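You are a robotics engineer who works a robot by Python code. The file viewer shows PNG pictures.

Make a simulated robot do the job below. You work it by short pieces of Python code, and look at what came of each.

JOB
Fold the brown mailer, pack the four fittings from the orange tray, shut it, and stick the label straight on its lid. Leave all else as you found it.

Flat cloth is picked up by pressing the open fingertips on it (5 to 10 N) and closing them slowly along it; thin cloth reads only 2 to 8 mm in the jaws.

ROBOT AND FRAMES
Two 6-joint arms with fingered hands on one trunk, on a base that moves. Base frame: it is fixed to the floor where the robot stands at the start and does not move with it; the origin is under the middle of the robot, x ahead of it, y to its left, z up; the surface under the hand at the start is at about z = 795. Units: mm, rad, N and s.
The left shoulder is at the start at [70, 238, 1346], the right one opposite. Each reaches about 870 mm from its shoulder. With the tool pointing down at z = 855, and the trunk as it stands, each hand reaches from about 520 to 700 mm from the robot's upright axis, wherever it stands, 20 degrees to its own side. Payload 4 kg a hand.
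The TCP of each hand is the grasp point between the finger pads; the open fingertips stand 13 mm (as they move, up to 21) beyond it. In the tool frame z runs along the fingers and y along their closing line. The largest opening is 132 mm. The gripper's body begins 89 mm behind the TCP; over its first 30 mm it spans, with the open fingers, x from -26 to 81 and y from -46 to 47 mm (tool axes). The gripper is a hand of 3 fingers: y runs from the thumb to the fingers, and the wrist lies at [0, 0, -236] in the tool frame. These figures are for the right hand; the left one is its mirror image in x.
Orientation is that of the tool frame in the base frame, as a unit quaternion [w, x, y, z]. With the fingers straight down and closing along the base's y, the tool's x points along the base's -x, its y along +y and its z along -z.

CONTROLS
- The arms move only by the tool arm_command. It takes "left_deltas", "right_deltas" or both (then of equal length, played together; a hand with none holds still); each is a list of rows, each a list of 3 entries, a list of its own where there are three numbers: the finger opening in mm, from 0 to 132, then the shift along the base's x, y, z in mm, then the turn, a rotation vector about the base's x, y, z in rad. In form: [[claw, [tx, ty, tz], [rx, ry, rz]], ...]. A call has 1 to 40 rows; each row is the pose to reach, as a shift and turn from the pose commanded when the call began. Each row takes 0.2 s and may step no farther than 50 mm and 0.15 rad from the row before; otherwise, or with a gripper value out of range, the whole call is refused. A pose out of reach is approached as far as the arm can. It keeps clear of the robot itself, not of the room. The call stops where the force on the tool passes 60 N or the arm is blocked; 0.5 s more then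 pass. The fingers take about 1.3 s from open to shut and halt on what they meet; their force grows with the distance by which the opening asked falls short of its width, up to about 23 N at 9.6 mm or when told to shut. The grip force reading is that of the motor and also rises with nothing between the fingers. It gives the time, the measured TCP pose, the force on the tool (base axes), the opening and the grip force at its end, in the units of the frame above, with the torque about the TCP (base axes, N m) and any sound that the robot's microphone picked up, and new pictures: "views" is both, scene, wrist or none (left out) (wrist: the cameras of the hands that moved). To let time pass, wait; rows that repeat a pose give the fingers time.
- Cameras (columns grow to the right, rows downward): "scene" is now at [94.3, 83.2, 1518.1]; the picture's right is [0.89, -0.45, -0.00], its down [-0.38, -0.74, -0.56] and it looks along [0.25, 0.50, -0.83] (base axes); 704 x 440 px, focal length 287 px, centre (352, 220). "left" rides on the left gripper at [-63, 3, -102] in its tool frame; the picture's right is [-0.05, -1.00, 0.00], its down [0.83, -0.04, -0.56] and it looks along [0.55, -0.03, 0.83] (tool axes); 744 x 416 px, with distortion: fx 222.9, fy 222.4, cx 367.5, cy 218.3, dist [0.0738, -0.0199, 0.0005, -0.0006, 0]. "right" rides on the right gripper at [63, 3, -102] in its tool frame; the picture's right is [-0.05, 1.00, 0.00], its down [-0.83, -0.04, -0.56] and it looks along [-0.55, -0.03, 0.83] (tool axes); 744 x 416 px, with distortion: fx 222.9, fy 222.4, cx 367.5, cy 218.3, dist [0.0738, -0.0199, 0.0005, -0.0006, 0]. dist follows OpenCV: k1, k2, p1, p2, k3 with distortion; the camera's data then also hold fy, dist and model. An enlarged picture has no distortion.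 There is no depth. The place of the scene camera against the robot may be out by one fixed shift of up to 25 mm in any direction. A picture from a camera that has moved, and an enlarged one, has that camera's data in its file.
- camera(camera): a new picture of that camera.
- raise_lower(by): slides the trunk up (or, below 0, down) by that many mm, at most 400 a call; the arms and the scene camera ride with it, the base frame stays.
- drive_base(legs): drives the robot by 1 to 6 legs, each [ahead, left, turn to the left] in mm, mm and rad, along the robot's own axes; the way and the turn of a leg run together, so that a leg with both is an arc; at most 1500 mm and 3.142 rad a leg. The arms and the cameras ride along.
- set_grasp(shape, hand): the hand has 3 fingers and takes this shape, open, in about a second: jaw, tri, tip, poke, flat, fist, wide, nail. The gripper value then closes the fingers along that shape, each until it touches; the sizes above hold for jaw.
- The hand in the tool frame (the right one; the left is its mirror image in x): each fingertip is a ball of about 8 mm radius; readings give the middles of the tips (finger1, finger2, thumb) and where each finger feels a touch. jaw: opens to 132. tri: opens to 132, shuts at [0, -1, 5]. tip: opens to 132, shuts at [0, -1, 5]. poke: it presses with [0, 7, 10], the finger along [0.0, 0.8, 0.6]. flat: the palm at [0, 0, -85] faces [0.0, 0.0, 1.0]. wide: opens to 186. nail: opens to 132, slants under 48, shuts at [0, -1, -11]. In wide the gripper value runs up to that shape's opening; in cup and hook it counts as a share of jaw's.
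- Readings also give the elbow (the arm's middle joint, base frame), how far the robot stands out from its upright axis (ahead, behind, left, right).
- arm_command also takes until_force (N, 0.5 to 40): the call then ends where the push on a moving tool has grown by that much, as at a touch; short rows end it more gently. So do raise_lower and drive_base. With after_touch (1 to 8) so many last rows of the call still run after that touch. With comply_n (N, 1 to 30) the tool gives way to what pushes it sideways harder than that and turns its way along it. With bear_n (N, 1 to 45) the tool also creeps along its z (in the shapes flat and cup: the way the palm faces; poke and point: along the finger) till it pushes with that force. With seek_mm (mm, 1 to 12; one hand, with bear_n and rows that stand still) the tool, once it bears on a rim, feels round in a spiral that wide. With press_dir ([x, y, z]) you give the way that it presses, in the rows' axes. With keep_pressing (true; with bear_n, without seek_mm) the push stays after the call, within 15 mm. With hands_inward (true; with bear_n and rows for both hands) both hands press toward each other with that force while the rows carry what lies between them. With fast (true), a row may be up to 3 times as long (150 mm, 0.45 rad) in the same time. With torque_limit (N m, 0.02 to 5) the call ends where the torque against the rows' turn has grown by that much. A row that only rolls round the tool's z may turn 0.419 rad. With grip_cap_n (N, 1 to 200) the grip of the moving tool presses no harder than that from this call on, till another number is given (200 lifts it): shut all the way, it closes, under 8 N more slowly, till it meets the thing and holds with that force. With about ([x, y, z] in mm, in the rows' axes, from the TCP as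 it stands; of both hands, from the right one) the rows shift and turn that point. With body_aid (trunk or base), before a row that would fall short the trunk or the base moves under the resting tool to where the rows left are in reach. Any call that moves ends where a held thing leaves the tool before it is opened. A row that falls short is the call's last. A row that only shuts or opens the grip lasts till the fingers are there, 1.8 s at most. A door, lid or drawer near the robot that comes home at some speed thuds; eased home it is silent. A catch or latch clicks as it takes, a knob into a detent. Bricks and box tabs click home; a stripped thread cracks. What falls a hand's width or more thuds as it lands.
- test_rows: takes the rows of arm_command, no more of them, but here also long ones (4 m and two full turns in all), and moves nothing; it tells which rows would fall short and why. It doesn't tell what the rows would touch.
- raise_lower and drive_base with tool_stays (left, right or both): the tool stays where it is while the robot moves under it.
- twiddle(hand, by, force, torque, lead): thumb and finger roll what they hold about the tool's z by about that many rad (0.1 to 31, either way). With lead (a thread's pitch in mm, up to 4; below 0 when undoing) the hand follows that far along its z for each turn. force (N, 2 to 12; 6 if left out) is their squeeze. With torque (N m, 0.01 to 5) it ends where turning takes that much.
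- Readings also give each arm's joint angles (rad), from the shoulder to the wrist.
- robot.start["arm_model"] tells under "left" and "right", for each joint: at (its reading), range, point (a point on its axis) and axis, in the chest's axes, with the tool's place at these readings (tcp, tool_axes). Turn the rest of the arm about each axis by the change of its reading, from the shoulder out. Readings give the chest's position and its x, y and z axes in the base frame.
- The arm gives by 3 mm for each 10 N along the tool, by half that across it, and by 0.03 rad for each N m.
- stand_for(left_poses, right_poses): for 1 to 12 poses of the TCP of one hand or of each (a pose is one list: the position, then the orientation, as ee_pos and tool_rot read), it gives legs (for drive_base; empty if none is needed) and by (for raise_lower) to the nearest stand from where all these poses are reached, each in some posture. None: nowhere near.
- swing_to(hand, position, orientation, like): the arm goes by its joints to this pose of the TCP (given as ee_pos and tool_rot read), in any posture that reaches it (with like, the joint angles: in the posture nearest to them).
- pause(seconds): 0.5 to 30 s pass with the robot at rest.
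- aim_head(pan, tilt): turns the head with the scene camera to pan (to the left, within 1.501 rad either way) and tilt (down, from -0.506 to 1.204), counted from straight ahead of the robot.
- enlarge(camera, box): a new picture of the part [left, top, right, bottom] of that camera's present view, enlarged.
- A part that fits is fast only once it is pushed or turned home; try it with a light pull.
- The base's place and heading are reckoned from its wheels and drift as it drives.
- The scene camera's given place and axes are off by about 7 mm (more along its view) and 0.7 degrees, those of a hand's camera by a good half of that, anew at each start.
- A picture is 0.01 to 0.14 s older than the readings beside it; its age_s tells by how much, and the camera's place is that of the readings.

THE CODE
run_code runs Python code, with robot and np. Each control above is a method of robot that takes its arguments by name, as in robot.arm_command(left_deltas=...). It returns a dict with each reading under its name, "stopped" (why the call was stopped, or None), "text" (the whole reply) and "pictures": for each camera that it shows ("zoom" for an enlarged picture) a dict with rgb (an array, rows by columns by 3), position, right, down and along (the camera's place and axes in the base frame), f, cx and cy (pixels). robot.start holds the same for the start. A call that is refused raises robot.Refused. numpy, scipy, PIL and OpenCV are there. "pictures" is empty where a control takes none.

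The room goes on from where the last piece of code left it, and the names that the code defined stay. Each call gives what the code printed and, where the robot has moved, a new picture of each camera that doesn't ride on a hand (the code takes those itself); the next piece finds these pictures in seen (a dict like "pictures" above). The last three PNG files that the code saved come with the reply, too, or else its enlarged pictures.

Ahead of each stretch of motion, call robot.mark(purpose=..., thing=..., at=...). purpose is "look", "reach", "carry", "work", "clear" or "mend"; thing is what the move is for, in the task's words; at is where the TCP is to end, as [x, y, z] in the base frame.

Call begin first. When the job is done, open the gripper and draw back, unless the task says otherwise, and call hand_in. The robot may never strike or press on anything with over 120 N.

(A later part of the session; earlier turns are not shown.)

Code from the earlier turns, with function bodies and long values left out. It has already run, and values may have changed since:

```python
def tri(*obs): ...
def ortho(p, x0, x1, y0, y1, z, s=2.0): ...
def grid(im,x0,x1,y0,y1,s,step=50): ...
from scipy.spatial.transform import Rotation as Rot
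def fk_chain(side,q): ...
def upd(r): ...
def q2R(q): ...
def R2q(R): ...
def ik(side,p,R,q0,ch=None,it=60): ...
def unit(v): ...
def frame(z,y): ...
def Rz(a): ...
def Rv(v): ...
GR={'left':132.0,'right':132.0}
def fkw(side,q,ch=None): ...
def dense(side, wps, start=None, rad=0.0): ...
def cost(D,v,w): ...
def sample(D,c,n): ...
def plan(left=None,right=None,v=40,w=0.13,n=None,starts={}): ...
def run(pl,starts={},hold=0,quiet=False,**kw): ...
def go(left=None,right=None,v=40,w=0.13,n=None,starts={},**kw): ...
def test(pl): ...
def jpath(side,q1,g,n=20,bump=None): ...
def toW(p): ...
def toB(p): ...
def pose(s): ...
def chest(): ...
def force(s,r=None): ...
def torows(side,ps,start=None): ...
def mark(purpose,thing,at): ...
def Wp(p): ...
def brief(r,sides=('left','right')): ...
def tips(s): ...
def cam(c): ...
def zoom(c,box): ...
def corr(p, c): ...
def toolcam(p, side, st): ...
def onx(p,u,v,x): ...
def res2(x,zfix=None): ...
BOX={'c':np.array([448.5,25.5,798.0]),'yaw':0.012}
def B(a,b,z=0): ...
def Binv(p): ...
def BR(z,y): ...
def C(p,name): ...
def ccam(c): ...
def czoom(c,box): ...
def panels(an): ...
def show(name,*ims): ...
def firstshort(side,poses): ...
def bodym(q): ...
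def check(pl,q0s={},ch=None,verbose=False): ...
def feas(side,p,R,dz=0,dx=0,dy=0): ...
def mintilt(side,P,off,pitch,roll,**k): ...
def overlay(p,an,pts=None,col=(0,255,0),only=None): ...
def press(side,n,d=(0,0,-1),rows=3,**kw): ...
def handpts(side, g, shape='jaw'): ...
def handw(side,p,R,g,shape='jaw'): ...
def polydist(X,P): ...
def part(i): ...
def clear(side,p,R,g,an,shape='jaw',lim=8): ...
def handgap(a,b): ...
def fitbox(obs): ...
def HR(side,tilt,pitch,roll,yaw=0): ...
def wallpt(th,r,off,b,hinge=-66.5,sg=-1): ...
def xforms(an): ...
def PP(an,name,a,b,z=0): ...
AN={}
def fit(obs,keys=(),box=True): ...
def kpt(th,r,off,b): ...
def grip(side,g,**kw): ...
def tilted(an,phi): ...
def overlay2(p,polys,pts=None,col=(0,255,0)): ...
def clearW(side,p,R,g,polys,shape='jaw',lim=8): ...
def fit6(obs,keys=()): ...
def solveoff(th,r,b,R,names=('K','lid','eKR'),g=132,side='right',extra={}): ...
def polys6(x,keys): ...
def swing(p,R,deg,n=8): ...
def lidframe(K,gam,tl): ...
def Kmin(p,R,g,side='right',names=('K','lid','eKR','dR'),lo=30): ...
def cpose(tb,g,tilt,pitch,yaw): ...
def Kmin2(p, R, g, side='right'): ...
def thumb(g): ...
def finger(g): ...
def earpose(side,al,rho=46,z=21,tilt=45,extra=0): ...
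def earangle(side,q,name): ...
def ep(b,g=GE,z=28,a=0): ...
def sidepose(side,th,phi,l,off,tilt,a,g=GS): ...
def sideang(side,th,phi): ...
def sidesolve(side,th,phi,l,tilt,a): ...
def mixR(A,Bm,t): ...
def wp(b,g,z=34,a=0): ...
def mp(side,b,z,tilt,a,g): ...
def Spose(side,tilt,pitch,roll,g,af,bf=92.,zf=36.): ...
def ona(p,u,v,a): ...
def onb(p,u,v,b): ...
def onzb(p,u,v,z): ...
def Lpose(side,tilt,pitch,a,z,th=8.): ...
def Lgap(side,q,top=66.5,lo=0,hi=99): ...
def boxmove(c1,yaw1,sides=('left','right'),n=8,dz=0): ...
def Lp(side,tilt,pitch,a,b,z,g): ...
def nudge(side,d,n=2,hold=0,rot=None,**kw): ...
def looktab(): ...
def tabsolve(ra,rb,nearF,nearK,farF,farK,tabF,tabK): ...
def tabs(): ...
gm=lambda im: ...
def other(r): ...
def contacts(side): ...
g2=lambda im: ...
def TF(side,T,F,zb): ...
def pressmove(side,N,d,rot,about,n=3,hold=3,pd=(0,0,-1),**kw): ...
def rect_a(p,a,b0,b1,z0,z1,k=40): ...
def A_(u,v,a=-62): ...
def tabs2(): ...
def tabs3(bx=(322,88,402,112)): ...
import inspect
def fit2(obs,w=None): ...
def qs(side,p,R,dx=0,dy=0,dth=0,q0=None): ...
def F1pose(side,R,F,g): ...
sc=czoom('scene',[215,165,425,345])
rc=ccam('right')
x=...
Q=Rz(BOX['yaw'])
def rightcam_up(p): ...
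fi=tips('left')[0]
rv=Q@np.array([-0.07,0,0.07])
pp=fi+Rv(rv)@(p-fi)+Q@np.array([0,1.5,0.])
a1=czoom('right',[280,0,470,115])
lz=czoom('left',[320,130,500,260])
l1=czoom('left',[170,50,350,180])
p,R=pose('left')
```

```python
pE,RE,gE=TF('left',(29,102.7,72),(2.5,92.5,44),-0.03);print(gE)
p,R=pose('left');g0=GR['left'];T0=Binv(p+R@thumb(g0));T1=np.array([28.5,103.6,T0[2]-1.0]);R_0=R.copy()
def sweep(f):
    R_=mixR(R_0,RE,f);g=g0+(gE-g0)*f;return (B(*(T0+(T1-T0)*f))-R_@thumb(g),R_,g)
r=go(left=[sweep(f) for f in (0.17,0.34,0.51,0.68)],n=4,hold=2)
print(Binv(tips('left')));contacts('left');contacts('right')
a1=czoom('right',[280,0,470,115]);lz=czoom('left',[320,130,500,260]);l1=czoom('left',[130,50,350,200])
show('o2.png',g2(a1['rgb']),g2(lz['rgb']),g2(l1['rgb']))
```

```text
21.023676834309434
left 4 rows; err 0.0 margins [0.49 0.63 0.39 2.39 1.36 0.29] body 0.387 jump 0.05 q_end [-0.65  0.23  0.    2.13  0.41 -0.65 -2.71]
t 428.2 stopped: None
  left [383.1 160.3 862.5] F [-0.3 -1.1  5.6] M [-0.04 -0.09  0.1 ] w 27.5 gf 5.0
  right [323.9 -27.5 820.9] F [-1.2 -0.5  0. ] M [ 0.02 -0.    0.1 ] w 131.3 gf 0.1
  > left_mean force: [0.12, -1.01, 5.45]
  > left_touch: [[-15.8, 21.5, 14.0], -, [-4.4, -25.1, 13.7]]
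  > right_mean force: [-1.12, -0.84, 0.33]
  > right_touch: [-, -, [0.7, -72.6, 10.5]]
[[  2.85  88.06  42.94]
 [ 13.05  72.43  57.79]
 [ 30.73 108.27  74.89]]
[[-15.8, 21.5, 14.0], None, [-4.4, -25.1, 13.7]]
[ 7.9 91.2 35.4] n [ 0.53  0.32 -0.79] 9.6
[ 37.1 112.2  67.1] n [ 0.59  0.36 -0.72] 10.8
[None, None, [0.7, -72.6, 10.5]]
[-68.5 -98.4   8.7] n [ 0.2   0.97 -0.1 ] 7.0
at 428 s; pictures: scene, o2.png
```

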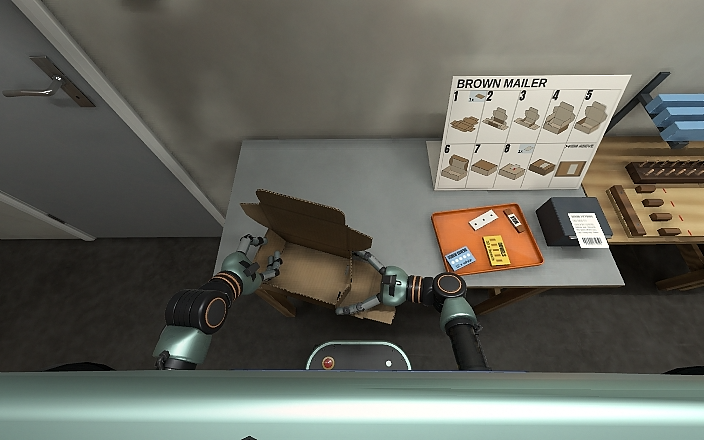

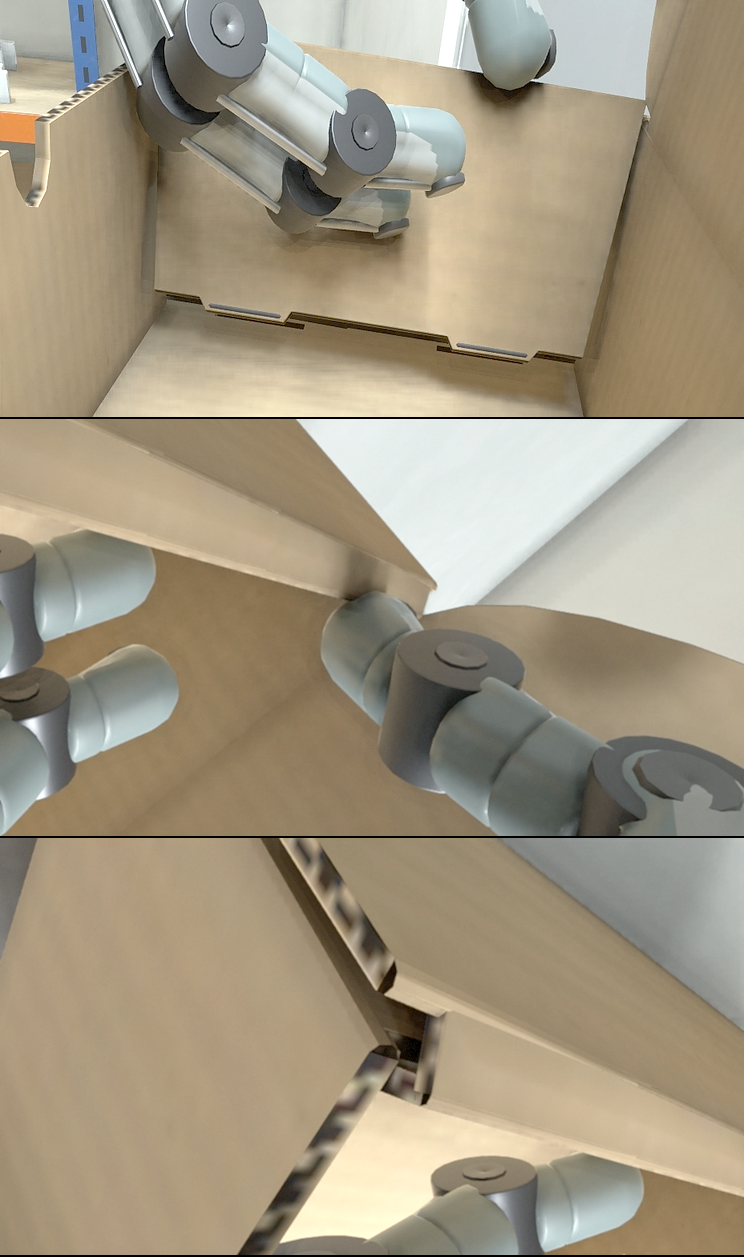

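```python
sc=czoom('scene',[215,165,425,345]);show('o1.png',overlay(sc,AN,only=['base','oR','iR']))
cp,cR=chest();print(cp)
def minlat(side,x,z,tilt,roll,dz=0,pitch=0):
    s=1 if side=='left' else -1
    sv=BOX['yaw'];BOX['yaw']=0;R=HR(side,tilt,pitch,roll);BOX['yaw']=sv
    best=None;q0=[0.1,0,0,1.4,0.1,-1.4,0]
    for y in range(260,-200,-10):
        q,e,mg,_=ik(side,np.array([x,s*y,z]),R,q0,(np.array([0,0,1346.+dz]),cR),40)
        if e<1 and bodym(q)>0.02 and mg.min()>0.03: best=y;q0=q
        elif best is not None: break
    return best
for dz in (0,100):
  for x in (350,450,520,580):
    print(dz,x,'pinch t14',minlat('left',x,826,14,90,dz),'t25',minlat('left',x,826,25,90,dz),'press t50',minlat('right',x,870,50,0,dz),'t70',minlat('right',x,870,70,0,dz))
```

```text
[   1.1   -63.93 1347.2 ]
0 350 pinch t14 150 t25 110 press t50 30 t70 -20
0 450 pinch t14 140 t25 90 press t50 10 t70 -40
0 520 pinch t14 120 t25 80 press t50 0 t70 -70
0 580 pinch t14 60 t25 10 press t50 260 t70 None
100 350 pinch t14 140 t25 90 press t50 10 t70 -50
100 450 pinch t14 120 t25 70 press t50 0 t70 140
100 520 pinch t14 90 t25 40 press t50 210 t70 None
100 580 pinch t14 None t25 None press t50 None t70 None
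at 428 s; pictures: o1.png
```

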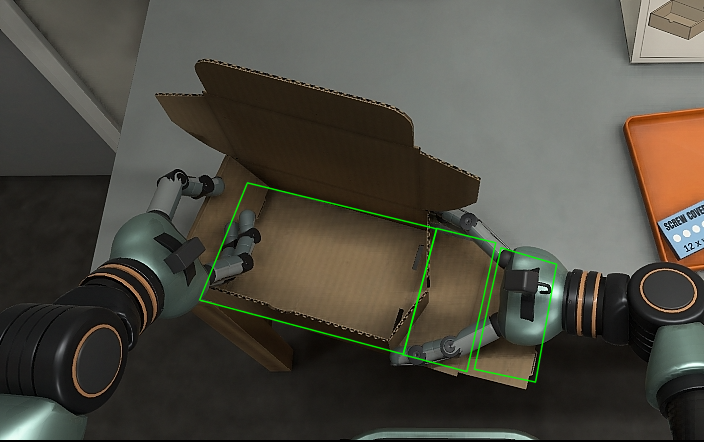

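```python
x=fit2([(sc,419,258,(35,-100.5,1.2)),(sc,526,389,(-60,-237,1.2)),(sc,456,376,(-67,-171,1.2)),(a1,216,315,(-50,98.45,1.2)),(a1,304,329,(-20,98.45,1.2)),(a1,436,349,(20,98.45,1.2)),(a1,523,363,(50,98.45,1.2))])
BOX['c'][:2]=x[:2];BOX['yaw']=float(x[2]);Q=Rz(BOX['yaw'])
print(Binv(tips('left')),Binv(tips('right')));contacts('left')
AN.update(F=89,K=89,oL=86,sL=68,iL=88,eFR=65,eKR=72)
RRt=Rv(Q@np.array([0,-0.17,0]))@HR('right',75,0,0);pRt=B(0,-86,23.5)
print(Binv(pRt+RRt@thumb(134)),Binv(pRt+RRt@(finger(134)+[12,0,0])),clear('right',pRt,RRt,150,AN,'wide',6))
for dy in (40,50,60,70):
    print(dy,qs('right',pRt,RRt,0,dy),qs('left',*pose('left'),0,dy))
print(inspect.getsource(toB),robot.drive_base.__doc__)
```

```text
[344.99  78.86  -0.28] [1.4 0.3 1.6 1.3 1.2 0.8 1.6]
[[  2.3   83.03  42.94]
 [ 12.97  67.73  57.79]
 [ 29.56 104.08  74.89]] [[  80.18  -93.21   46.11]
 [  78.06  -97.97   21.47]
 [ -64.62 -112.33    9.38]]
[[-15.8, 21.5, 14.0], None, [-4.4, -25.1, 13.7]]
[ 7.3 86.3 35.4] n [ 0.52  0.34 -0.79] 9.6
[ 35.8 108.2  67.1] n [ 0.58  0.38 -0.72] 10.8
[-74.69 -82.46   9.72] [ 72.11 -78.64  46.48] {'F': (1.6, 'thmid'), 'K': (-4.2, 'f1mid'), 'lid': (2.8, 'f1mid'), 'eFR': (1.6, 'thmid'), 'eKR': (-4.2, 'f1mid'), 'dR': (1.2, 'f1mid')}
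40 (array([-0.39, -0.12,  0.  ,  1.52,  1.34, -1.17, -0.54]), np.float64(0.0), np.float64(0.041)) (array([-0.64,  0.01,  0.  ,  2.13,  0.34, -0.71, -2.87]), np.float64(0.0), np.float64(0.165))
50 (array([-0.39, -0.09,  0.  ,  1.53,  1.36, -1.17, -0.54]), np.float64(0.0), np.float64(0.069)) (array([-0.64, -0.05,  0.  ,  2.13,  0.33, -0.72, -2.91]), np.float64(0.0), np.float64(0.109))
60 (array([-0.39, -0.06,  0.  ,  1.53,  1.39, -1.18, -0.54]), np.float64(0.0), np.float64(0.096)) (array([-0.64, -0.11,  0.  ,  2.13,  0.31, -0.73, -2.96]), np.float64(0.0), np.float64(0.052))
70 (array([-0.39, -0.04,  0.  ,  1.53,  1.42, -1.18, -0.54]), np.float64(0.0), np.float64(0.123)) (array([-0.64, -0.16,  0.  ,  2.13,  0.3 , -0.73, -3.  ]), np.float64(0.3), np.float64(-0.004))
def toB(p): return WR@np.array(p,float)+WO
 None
at 428 s; pictures: none, as the robot has not moved
```

```python
mark('mend','base shift for a deeper hold on the mailer',pose('right')[0])
r=upd(robot.drive_base(legs=[[0,45,0]],tool_stays='both'));brief(r);print(chest()[0])
p,R=pose('right');pb=Binv(p);print(pb)
pRt=B(0,-89,24)
mark('reach','front and back walls',pRt)
r=go(right=[(B(1,pb[1]-1,24),mixR(R,RRt,0.6),164),(B(0,-96,24),RRt,164),(pRt,RRt,150),(pRt,RRt,122)],n=8,hold=4,grip_cap_n=8)
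contacts('right');contacts('left');print(Binv(tips('left')),Binv(tips('right')))
sc=czoom('scene',[225,165,445,345]);rc=ccam('right');l1=czoom('left',[130,50,350,200])
show('o1.png',overlay(sc,AN,only=['base','oR','iR']));show('o2.png',g2(rc['rgb']),g2(l1['rgb']))
```

```text
t 429.6 stopped: None
  left [382.5 160.6 860.9] F [ 0.  -0.4  4.7] M [ 0.04 -0.09  0.04] w 27.7 gf 4.3
  right [324.9 -26.1 820. ] F [-1.6 -0.1 -0.2] M [-0.02 -0.01  0.01] w 130.2 gf 0.1
  > left_touch: [[-16.6, 19.0, 12.6], -, [-3.5, -22.5, 12.3]]
[  -0.67  -18.98 1346.5 ]
[   9.11 -106.48   22.  ]
right 8 rows; err 0.0 margins [0.76 0.3  0.98 1.47 0.75 2.47] body 0.062 jump 0.04 q_end [-0.39 -0.1   0.    1.53  1.35 -1.18 -0.54]
t 432.7 stopped: None
  left [382.9 160.3 862.1] F [1.4 2.8 3.9] M [ 0.06 -0.06  0.05] w 27.1 gf 5.2
  right [319.3  -9.5 823.4] F [-3.8 -3.6  2.1] M [-0.03  0.06  0.15] w 132.1 gf 7.8
  > left_mean force: [0.53, 0.93, 3.59]
  > left_touch: [[-16.5, 16.9, 13.2], -, [-5.1, -23.9, 14.9]]
  > right_mean force: [-1.71, -2.97, 1.74]
  > right_touch: [[13.1, 66.4, -13.2], [-10.0, 64.6, -7.4], [-0.6, -71.6, -1.3]]
[[13.1, 66.4, -13.2], [-10.0, 64.6, -7.4], [-0.6, -71.6, -1.3]]
[  62.2 -101.    52.2] n [-0.53 -0.83  0.19] 18.7
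[  64.3 -101.4   28.4] n [-0.54 -0.8   0.28] 15.6
[-71.3 -93.8  13.4] n [ 0.89 -0.41  0.19] 8.7
[[-16.5, 16.9, 13.2], None, [-5.1, -23.9, 14.9]]
[ 8.7 90.  37.7] n [ 0.56  0.43 -0.7 ] 10.3
[ 35.6 107.9  65.1] n [ 0.55  0.38 -0.74] 12.8
[[  2.85  85.54  44.96]
 [ 12.79  67.75  57.27]
 [ 28.55 102.99  74.55]] [[ 72.   -85.45  48.58]
 [ 72.67 -88.99  24.04]
 [-79.07 -90.19  11.72]]
at 433 s; pictures: scene, o1.png, o2.png
```

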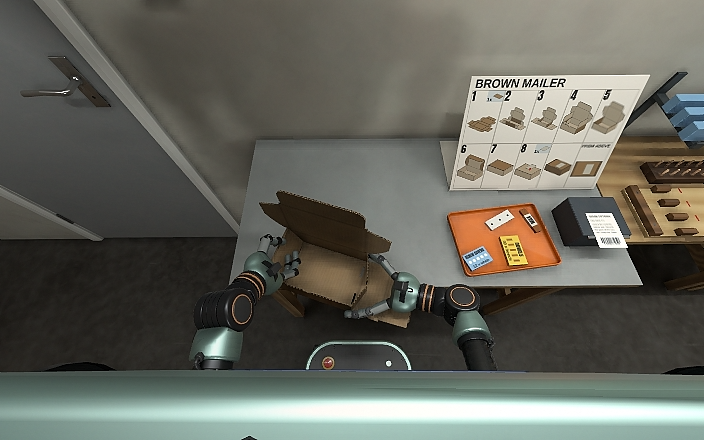

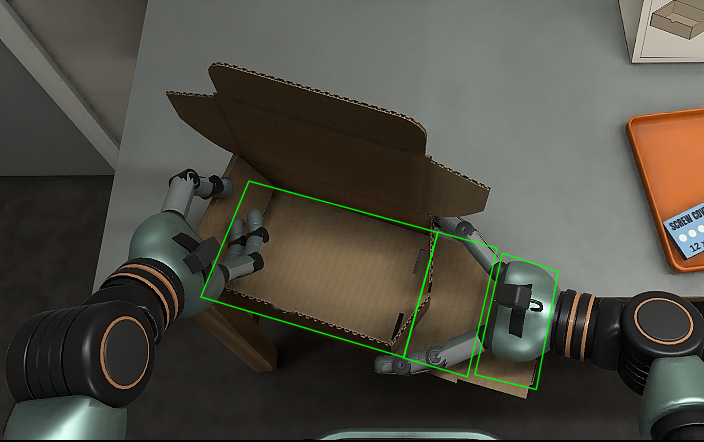

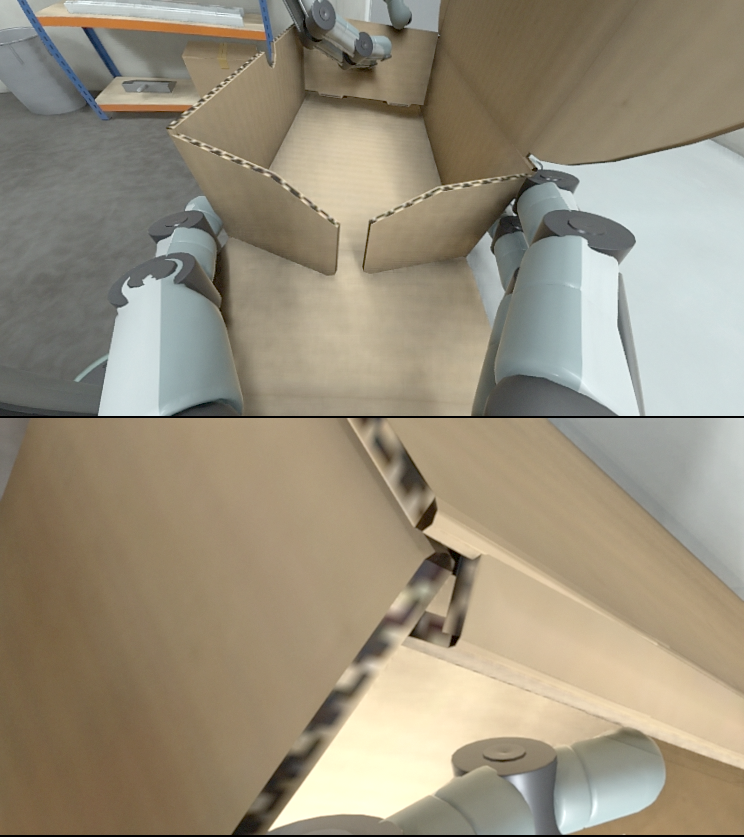

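```python
a1=czoom('right',[280,10,470,125]);show('o1.png',g2(a1['rgb']))
x=fit2([(sc,418,262,(35,-100.5,1.2)),(sc,527,398,(-60,-237,1.2)),(sc,455,382,(-67,-171,1.2))])
print(Q.T@np.r_[x[:2]-BOX['c'][:2],0])
```

```text
[344.46  85.11  -0.31] [0.2 1.4 1.5]
[-2.2   5.87  0.  ]
at 433 s; pictures: o1.png
```

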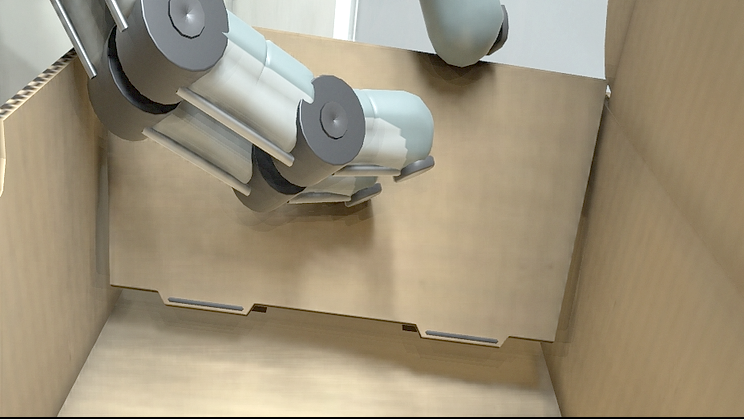

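```python
BOX['c'][:2]=x[:2];BOX['yaw']=float(x[2]);Q=Rz(BOX['yaw'])
print(Binv(tips('left')));contacts('left')
print(onzb(a1,266,308,0),onzb(a1,402,326,0),ona(a1,606,79,63),ona(a1,555,341,60),ona(a1,110,285,-60))
AN.update(F=89,K=91,oL=89,sL=68,iL=87)
pl,Rl=pose('left');Rt=HR('left',16,10,90);Fn=Binv(tips('left'))[0]
P4=[]
for f,g,F in [(0.03,33,Fn+[0,0,1]),(0.2,39,Fn+[0,0,1]),(0.4,44,Fn),(0.6,44,Fn+[1,-1,-2]),(0.8,36,Fn+[2,-2,-4]),(1,26,Fn+[3,-2.5,-6])]:
    p_,R_,g=F1pose('left',mixR(Rl,Rt,f),F,g);P4.append((p_,R_,g))
    print(f,g,'T',Binv(p_+R_@thumb(g)).round(0),'F2',Binv(p_+R_@(finger(g)+[12,0,0])).round(0),qs('left',p_,R_),clear('left',p_,R_,g,AN,'wide',4))
```

```text
[[ 2.19 79.79 44.96]
 [12.77 62.37 57.27]
 [27.26 98.15 74.55]]
[[-16.5, 16.9, 13.2], None, [-5.1, -23.9, 14.9]]
[ 7.8 84.5 37.7] n [ 0.55  0.45 -0.7 ] 10.3
[ 34.1 103.3  65.1] n [ 0.54  0.4  -0.74] 12.8
[-20.71 104.18  -0.  ] [ 22.15 103.7    0.  ] [63.   95.84 68.  ] [60.   60.29 17.86] [-60.    67.88  14.73]
0.03 33 T [ 32. 106.  79.] F2 [14. 62. 58.] (array([-0.63,  0.25,  0.  ,  2.14,  0.38, -0.69, -2.64]), np.float64(0.0), np.float64(0.406)) {'sL': (3.1, 'thtip'), 'iL': (2.0, 'f2tip')}
0.2 39 T [ 35. 117.  75.] F2 [17. 65. 58.] (array([-0.55,  0.26,  0.  ,  2.15,  0.36, -0.91, -2.44]), np.float64(0.0), np.float64(0.418)) {'oL': (3.5, 'thtip'), 'sL': (3.5, 'thtip'), 'iL': (2.0, 'f2tip')}
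0.4 44 T [ 36. 128.  64.] F2 [20. 69. 56.] (array([-0.44,  0.28,  0.  ,  2.13,  0.39, -1.14, -2.24]), np.float64(0.0), np.float64(0.441)) {'iL': (1.6, 'f2tip')}
0.6 44 T [ 33. 133.  51.] F2 [24. 71. 53.] (array([-0.33,  0.3 ,  0.  ,  2.07,  0.45, -1.33, -2.08]), np.float64(0.0), np.float64(0.455)) {'iL': (1.6, 'f2tip')}
0.8 36 T [ 26. 128.  39.] F2 [27. 74. 48.] (array([-0.23,  0.3 ,  0.  ,  1.98,  0.53, -1.49, -1.93]), np.float64(0.0), np.float64(0.46)) {'iL': (1.6, 'f2tip')}
1 26 T [ 19. 119.  30.] F2 [29. 77. 43.] (array([-0.13,  0.31,  0.  ,  1.87,  0.62, -1.61, -1.78]), np.float64(0.0), np.float64(0.467)) {'eKL': (2.0, 'thtip'), 'oL': (1.1, 'thtip'), 'iL': (1.1, 'f2tip')}
at 433 s; pictures: none, as the robot has not moved
```

```python
mark('work','left side wall: pinch shut',P4[-1][0])
r=go(left=P4,v=25,w=0.13,hold=0,grip_cap_n=10)
print(Binv(tips('left')));contacts('left')
if r['stopped'] is None:
    pe,Re,_=Lp('left',14,10,19,104,30,0)
    r=go(left=[((P4[-1][0]+pe)/2,Re,12),(pe,Re,0)],n=5,hold=4,grip_cap_n=10);other(r)
    print(Binv(tips('left')));contacts('left');contacts('right')
a1=czoom('right',[280,10,470,125]);lc=ccam('left');show('o1.png',g2(a1['rgb']),g2(lc['rgb']))
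```

```text
left 10 rows; err 0.0 margins [0.56 0.39 0.35 2.41 0.34 0.26] body 0.147 jump 0.16 q_end [-0.12  0.13  0.    1.89  0.45 -1.67 -1.81]
t 435.2 stopped: None
  left [391.9 175.9 837.3] F [2.1 3.5 0.3] M [ 0.03 -0.03 -0.01] w 33.5 gf 8.5
  right [320.6  -8.9 823.3] F [-1.3 -0.9  3. ] M [0.02 0.03 0.1 ] w 131.5 gf 7.8
  > left_touch: [[-11.9, 17.3, 7.5], [10.9, 14.7, 6.8], [0.2, -17.0, 3.3]]
  > right_touch: [[13.0, 67.0, -13.5], [-10.0, 64.0, -4.8], [-1.2, -72.2, -2.1]]
[[  6.21  76.85  39.99]
 [ 28.99  79.22  43.22]
 [ 19.17 122.65  29.31]]
[[-11.9, 17.3, 7.5], [10.9, 14.7, 6.8], [0.2, -17.0, 3.3]]
[ 6.1 82.2 34.9] n [-0.01  0.72 -0.69] 7.3
[28.6 84.9 38.7] n [-0.05  0.79 -0.62] 7.3
[ 18.9 116.3  31.5] n [-0.04 -0.94  0.33] 6.7
left 5 rows; err 0.0 margins [1.02 0.51 0.61 2.43 0.34 1.18] body 0.273 jump 0.02 q_end [-0.13  0.12  0.    1.89  0.41 -1.65 -1.82]
t 437.2 stopped: None
  left [391.3 178.1 835.3] F [-1.7  0.9  5.7] M [-0.04  0.01 -0.04] w 29.1 gf 9.9
  right [320.6  -9.2 823.3] F [ 0.4 -1.   2.6] M [-0.07  0.12  0.12] w 129.1 gf 8.0
  > left_mean force: [-1.33, 0.28, 6.14]
  > left_touch: [[-11.9, 17.0, 7.5], [11.4, 15.1, 6.6], [-0.1, -12.5, 3.9]]
  > right_mean force: [0.86, -1.2, 2.47]
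  > right_touch: [[13.2, 67.1, -12.6], [-9.5, 62.9, -4.0], [-0.3, -71.5, -0.7]]
[]
[[  4.3   79.1   37.33]
 [ 27.79  81.11  40.62]
 [ 18.05 121.08  29.47]]
[[-11.9, 17.0, 7.5], [11.4, 15.1, 6.6], [-0.1, -12.5, 3.9]]
[ 5.  84.6 32.2] n [ 0.1   0.72 -0.68] 7.6
[27.9 86.6 36.7] n [ 0.02  0.81 -0.58] 6.8
[ 17.3 114.   30.5] n [-0.1  -0.98  0.15] 7.1
[[13.2, 67.1, -12.6], [-9.5, 62.9, -4.0], [-0.3, -71.5, -0.7]]
[  70.  -103.2   52. ] n [-0.42 -0.89  0.2 ] 18.0
[  69.7 -100.9   27.5] n [-0.54 -0.76  0.36] 12.4
[ -64.3 -100.8   13.6] n [ 0.93 -0.31  0.21] 8.5
at 437 s; pictures: scene, o1.png
```

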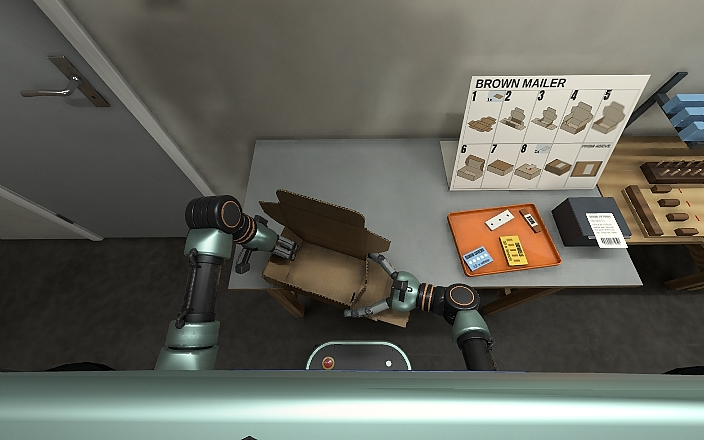

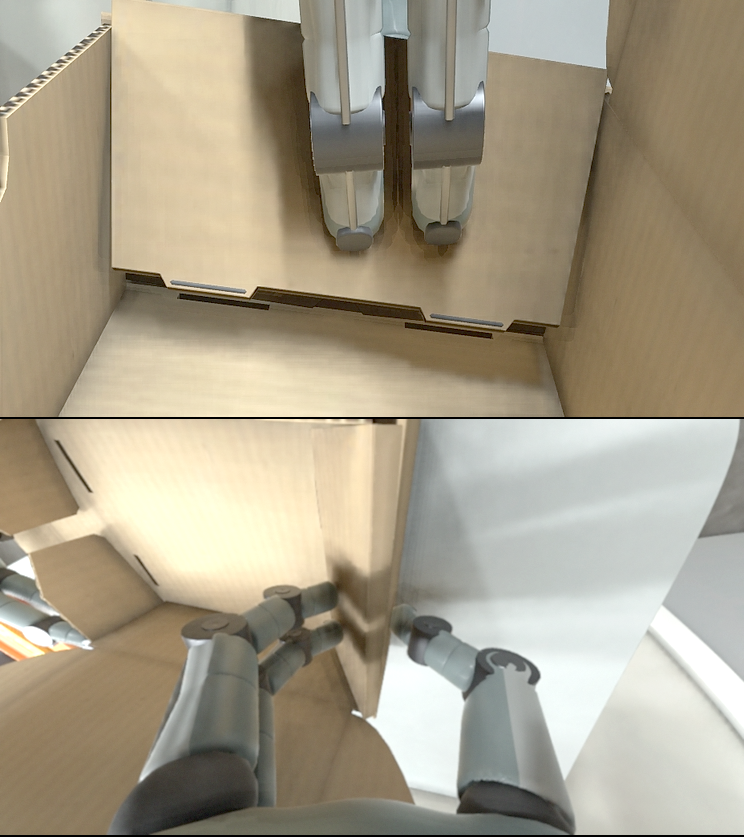

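```python
p,R=pose('left');print(Binv(p))
r=go(left=[(p+Q@np.array([0,1.,-10]),Rv(Q@np.array([0.04,0,0]))@R,0)],n=6,hold=4,grip_cap_n=10);other(r)
print(Binv(tips('left')));contacts('left');contacts('right')
a1=czoom('right',[280,10,470,125]);lc=ccam('left');show('o1.png',g2(a1['rgb']),g2(lc['rgb']))
```

```text
[ 16.22 102.9   37.3 ]
left 6 rows; err 0.0 margins [1.01 0.5  0.61 2.45 0.35 1.16] body 0.255 jump 0.01 q_end [-0.14  0.09  0.    1.89  0.35 -1.63 -1.84]
t 439.3 stopped: None
  left [395.  178.4 830.9] F [-2.6  0.1 19.6] M [-0.16 -0.01 -0.02] w 30.3 gf 9.7
  right [320.   -9.2 823.3] F [3.4 0.8 2.1] M [-0.01  0.11  0.15] w 129.1 gf 7.9
  > left_mean force: [-2.93, -0.63, 19.99]
  > left_touch: [[-11.9, 16.8, 6.0], [10.3, 14.5, 4.9], [0.4, -11.7, 2.1]]
  > right_mean force: [2.31, 0.6, 2.2]
  > right_touch: [[12.7, 67.3, -12.4], [-10.4, 64.0, -4.4], [-1.2, -71.0, -1.0]]
[]
[[  7.74  80.43  32.03]
 [ 30.89  83.82  35.05]
 [ 20.77 121.48  27.1 ]]
[[-11.9, 16.8, 6.0], [10.3, 14.5, 4.9], [0.4, -11.7, 2.1]]
[ 8.2 86.6 28.5] n [ 0.07  0.86 -0.5 ] 7.1
[30.  89.  33.1] n [-0.17  0.92 -0.35] 5.6
[ 20.9 115.2  28.5] n [ 0.02 -0.98  0.22] 6.4
[[12.7, 67.3, -12.4], [-10.4, 64.0, -4.4], [-1.2, -71.0, -1.0]]
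[  69.7 -103.3   51.6] n [-0.41 -0.9   0.17] 17.7
[  70.3 -101.6   27. ] n [-0.59 -0.78  0.2 ] 12.5
[ -64.3 -101.4   12.9] n [ 0.93 -0.34  0.12] 9.2
at 439 s; pictures: scene, o1.png
```

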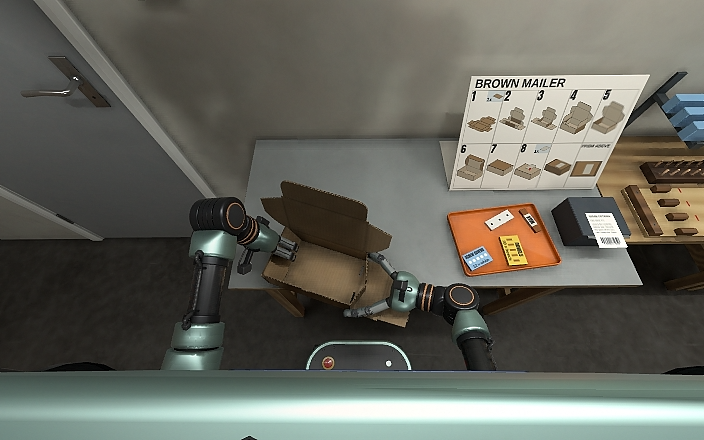

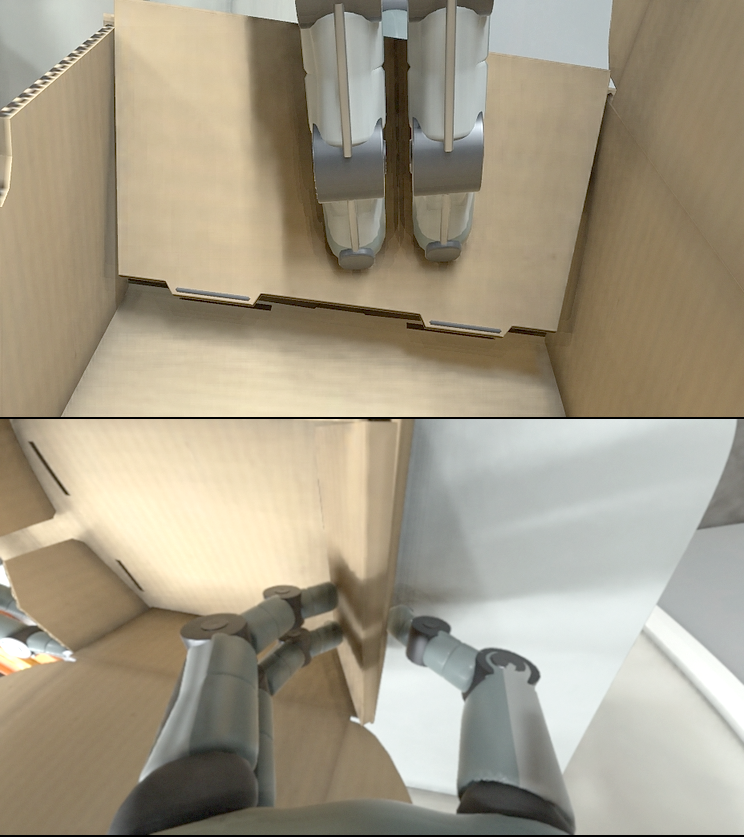

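```python
s2=czoom('scene',[225,195,335,305]);l1=czoom('left',[290,0,470,100]);l2=czoom('left',[310,240,430,330]);a2=czoom('right',[285,5,345,45]);a3=czoom('right',[410,10,470,50])
show('o1.png',g2(s2['rgb']));show('o2.png',g2(l1['rgb']),g2(l2['rgb']));show('o3.png',g2(a2['rgb']),g2(a3['rgb']))
print(ona(a1,608,69,63),ona(a1,556,331,60),ona(a1,119,275,-60),ona(a1,105,14,-67),onzb(a1,271,309,0),onzb(a1,407,327,0))
```

```text
[63.   90.79 69.97] [60.   57.02 20.95] [-60.    85.07  10.55] [-67.   123.87  61.16] [-17.7 102.1   0. ] [ 24.87 101.52   0.  ]
at 439 s; pictures: o1.png, o2.png, o3.png
```

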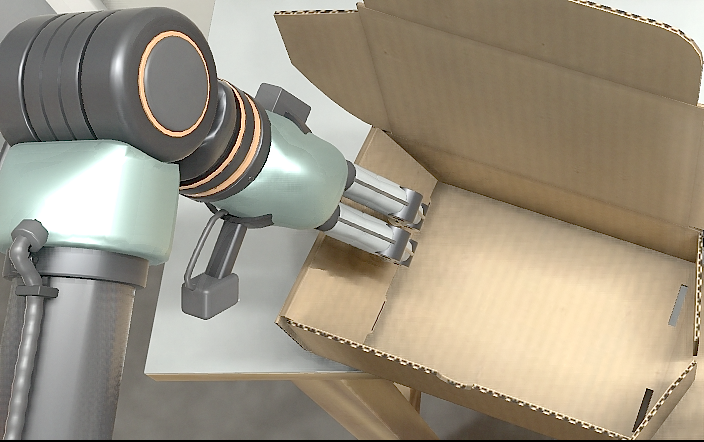

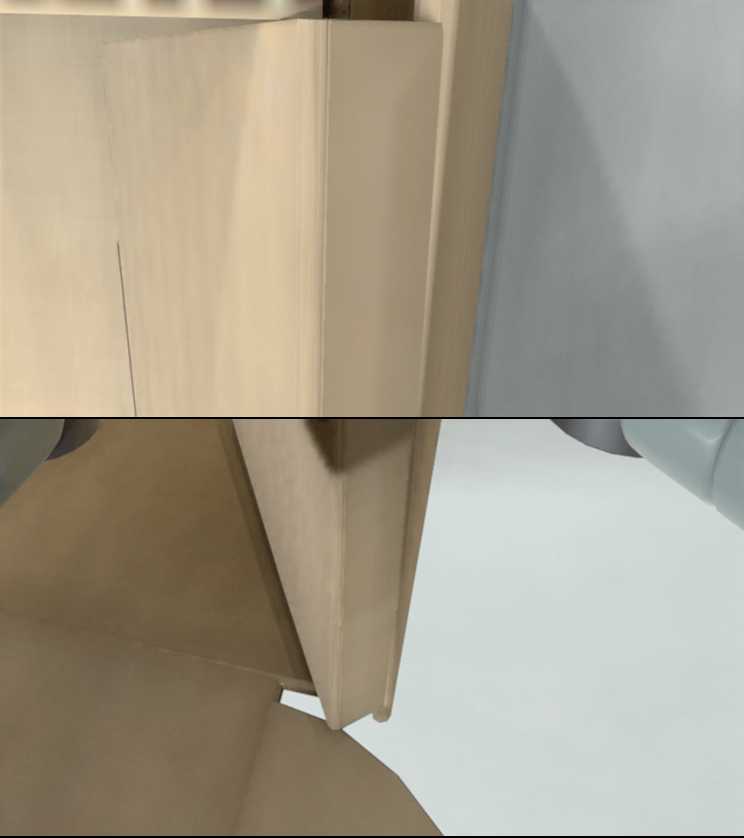

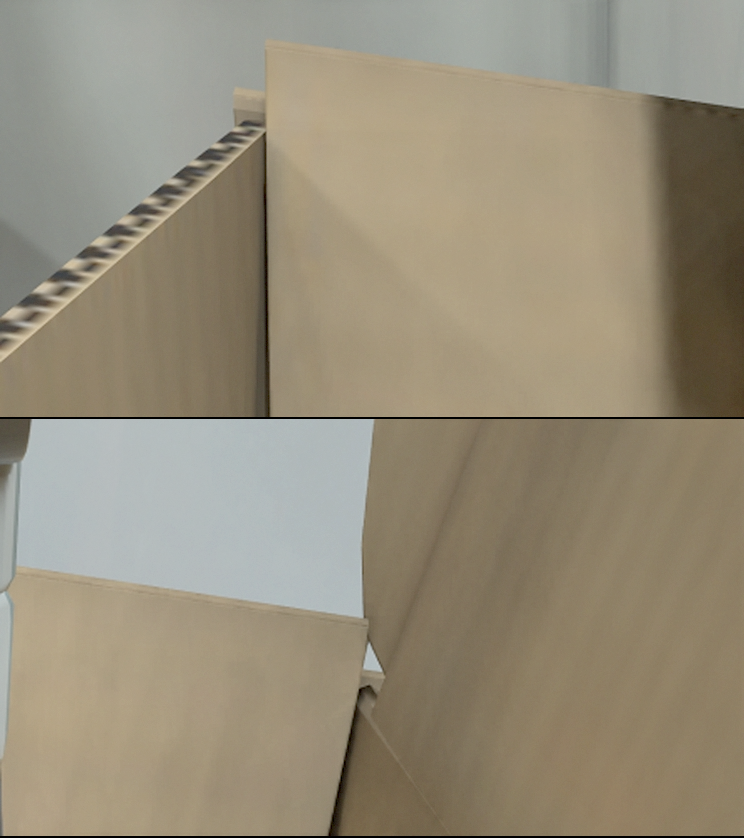

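```python
p,R=pose('left');pr,Rr=pose('right')
mid=(tips('left')[0]+tips('left')[1])/2
rv=Q@np.array([-0.06,-0.16,0])
pp=mid+Rv(rv)@(p-mid)+Q@np.array([-2,-3,10.])
mark('mend','left side wall: free it from the front wall',pp)
r=go(left=[(pp,Rv(rv)@R,36)],right=[(pr,Rr,136)],n=4,hold=3);other(r)
print(Binv(tips('left')));contacts('left');contacts('right')
a1=czoom('right',[280,5,470,125]);lc=ccam('left');show('o1.png',g2(a1['rgb']),g2(lc['rgb']))
s2=czoom('scene',[225,195,385,325]);show('o2.png',g2(s2['rgb']))
```

```text
left 4 rows; err 0.0 margins [0.91 0.53 0.55 2.31 0.41 1.17] body 0.291 jump 0.07 q_end [-0.24  0.21  0.    1.96  0.55 -1.45 -1.83]
right 4 rows; err 0.0 margins [0.77 0.3  0.98 1.52 0.83 2.48] body 0.062 jump 0.01 q_end [-0.39 -0.1   0.    1.54  1.34 -1.18 -0.52]
t 441.5 stopped: None
  left [391.  175.2 830.3] F [-0.5 -0.2  1.4] M [-0.02  0.02  0.01] w 35.0 gf 0.0
  right [320.7  -8.7 822.9] F [-0.  -0.1  0.5] M [ 0.01  0.01 -0.01] w 135.9 gf 0.1
  > left_mean force: [0.03, 0.61, 1.65]
  > left_touch: [[-12.8, 19.6, 5.9], -, [-0.2, -14.5, 4.4]]
  > right_mean force: [-0.18, -0.42, -0.13]
  > right_touch: [[14.3, 67.0, -14.6], -, -]
[]
[[  4.16  73.53  31.01]
 [ 27.56  77.29  38.48]
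 [ 18.98 120.7   24.35]]
[[-12.8, 19.6, 5.9], None, [-0.2, -14.5, 4.4]]
[ 5.1 79.4 27.7] n [ 0.14  0.86 -0.49] 6.8
[ 19.1 112.9  24.6] n [ 0.02 -1.    0.03] 7.8
[[14.3, 67.0, -14.6], None, None]
[  69.6 -104.7   53.3] n [-0.54 -0.81  0.23] 20.9
at 442 s; pictures: scene, o1.png, o2.png
```

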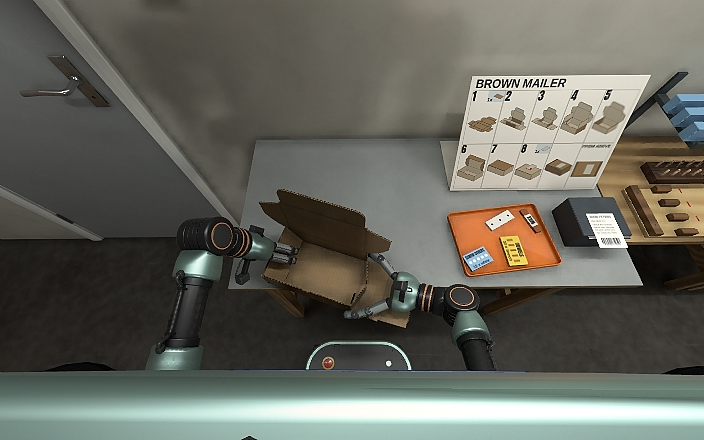

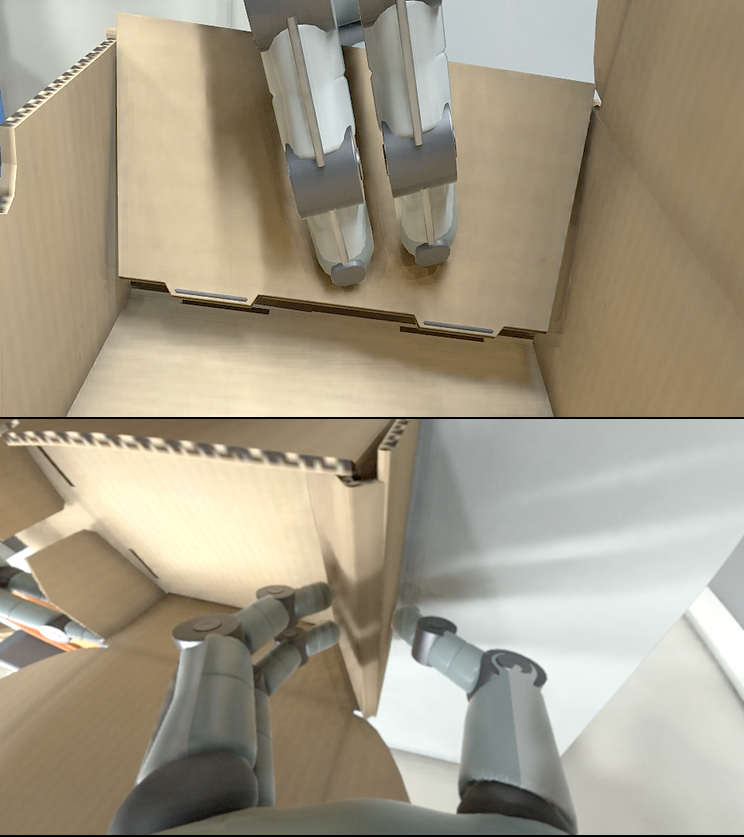

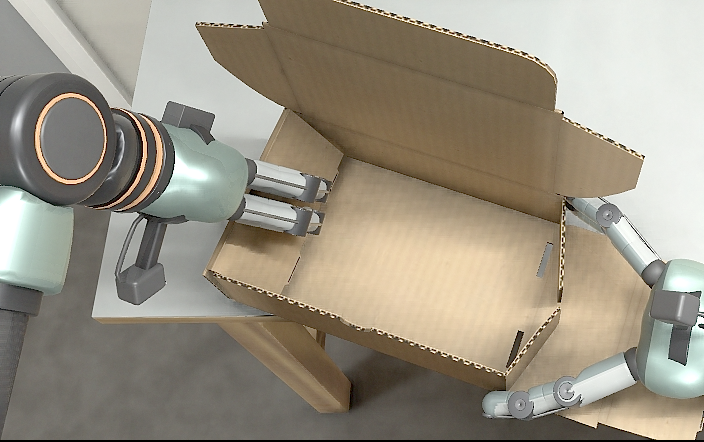

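```python
l1=czoom('left',[305,10,425,85]);a2=czoom('right',[290,5,330,35]);a3=czoom('right',[412,18,452,48])
show('o2.png',g2(l1['rgb']),g2(a2['rgb']),g2(a3['rgb']));print(Binv(l1['position']))
```

```text
[-75.41 122.93 108.7 ]
at 442 s; pictures: o2.png
```

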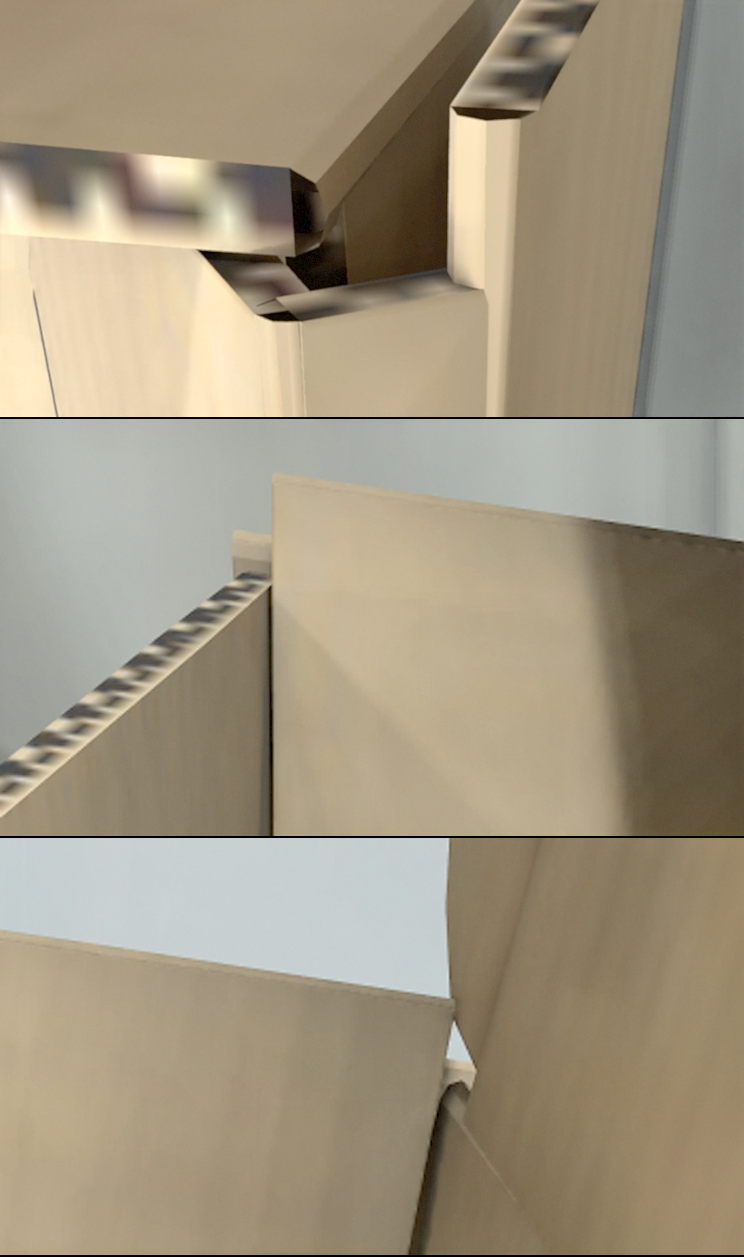

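```python
r=nudge('left',[0,-5.5,0.5],n=3,hold=2);other(r)
print(Binv(tips('left')));contacts('left');contacts('right')
l1=czoom('left',[305,5,445,95]);a1=czoom('right',[280,5,470,125]);rc=ccam('right')
show('o2.png',g2(l1['rgb']),g2(a1['rgb']),g2(rc['rgb']))
```

```text
left 3 rows; err 0.0 margins [0.9  0.56 0.55 2.35 0.56 1.15] body 0.321 jump 0.01 q_end [-0.25  0.16  0.    1.96  0.5  -1.45 -1.85]
t 443.0 stopped: None
  left [390.2 171.1 829.4] F [1.1 2.4 0.7] M [ 0.03 -0.03 -0.01] w 35.1 gf 0.0
  right [320.8  -8.5 822.5] F [-1.5 -2.2  0.3] M [ 0.11  0.07 -0.09] w 136.7 gf 0.1
  > left_mean force: [0.22, 2.56, 0.59]
  > left_touch: [[-12.8, 18.5, 6.8], -, [-0.1, -14.7, 3.9]]
  > right_mean force: [0.08, -2.72, -0.02]
  > right_touch: [[13.9, 68.8, -15.0], -, [0.1, -73.4, -3.3]]
[]
[[  5.68  69.45  29.76]
 [ 28.04  73.08  37.5 ]
 [ 19.54 116.56  23.54]]
[[-12.8, 18.5, 6.8], None, [-0.1, -14.7, 3.9]]
[ 6.  76.1 25.6] n [ 0.04  0.85 -0.53] 7.9
[ 19.6 109.1  24.2] n [ 0.01 -1.    0.08] 7.5
[[13.9, 68.8, -15.0], None, [0.1, -73.4, -3.3]]
[  71.4 -105.    52.8] n [-0.49 -0.84  0.24] 21.0
[ -66.4 -102.    13.5] n [ 0.93 -0.28  0.25] 10.1
at 443 s; pictures: scene, o2.png
```

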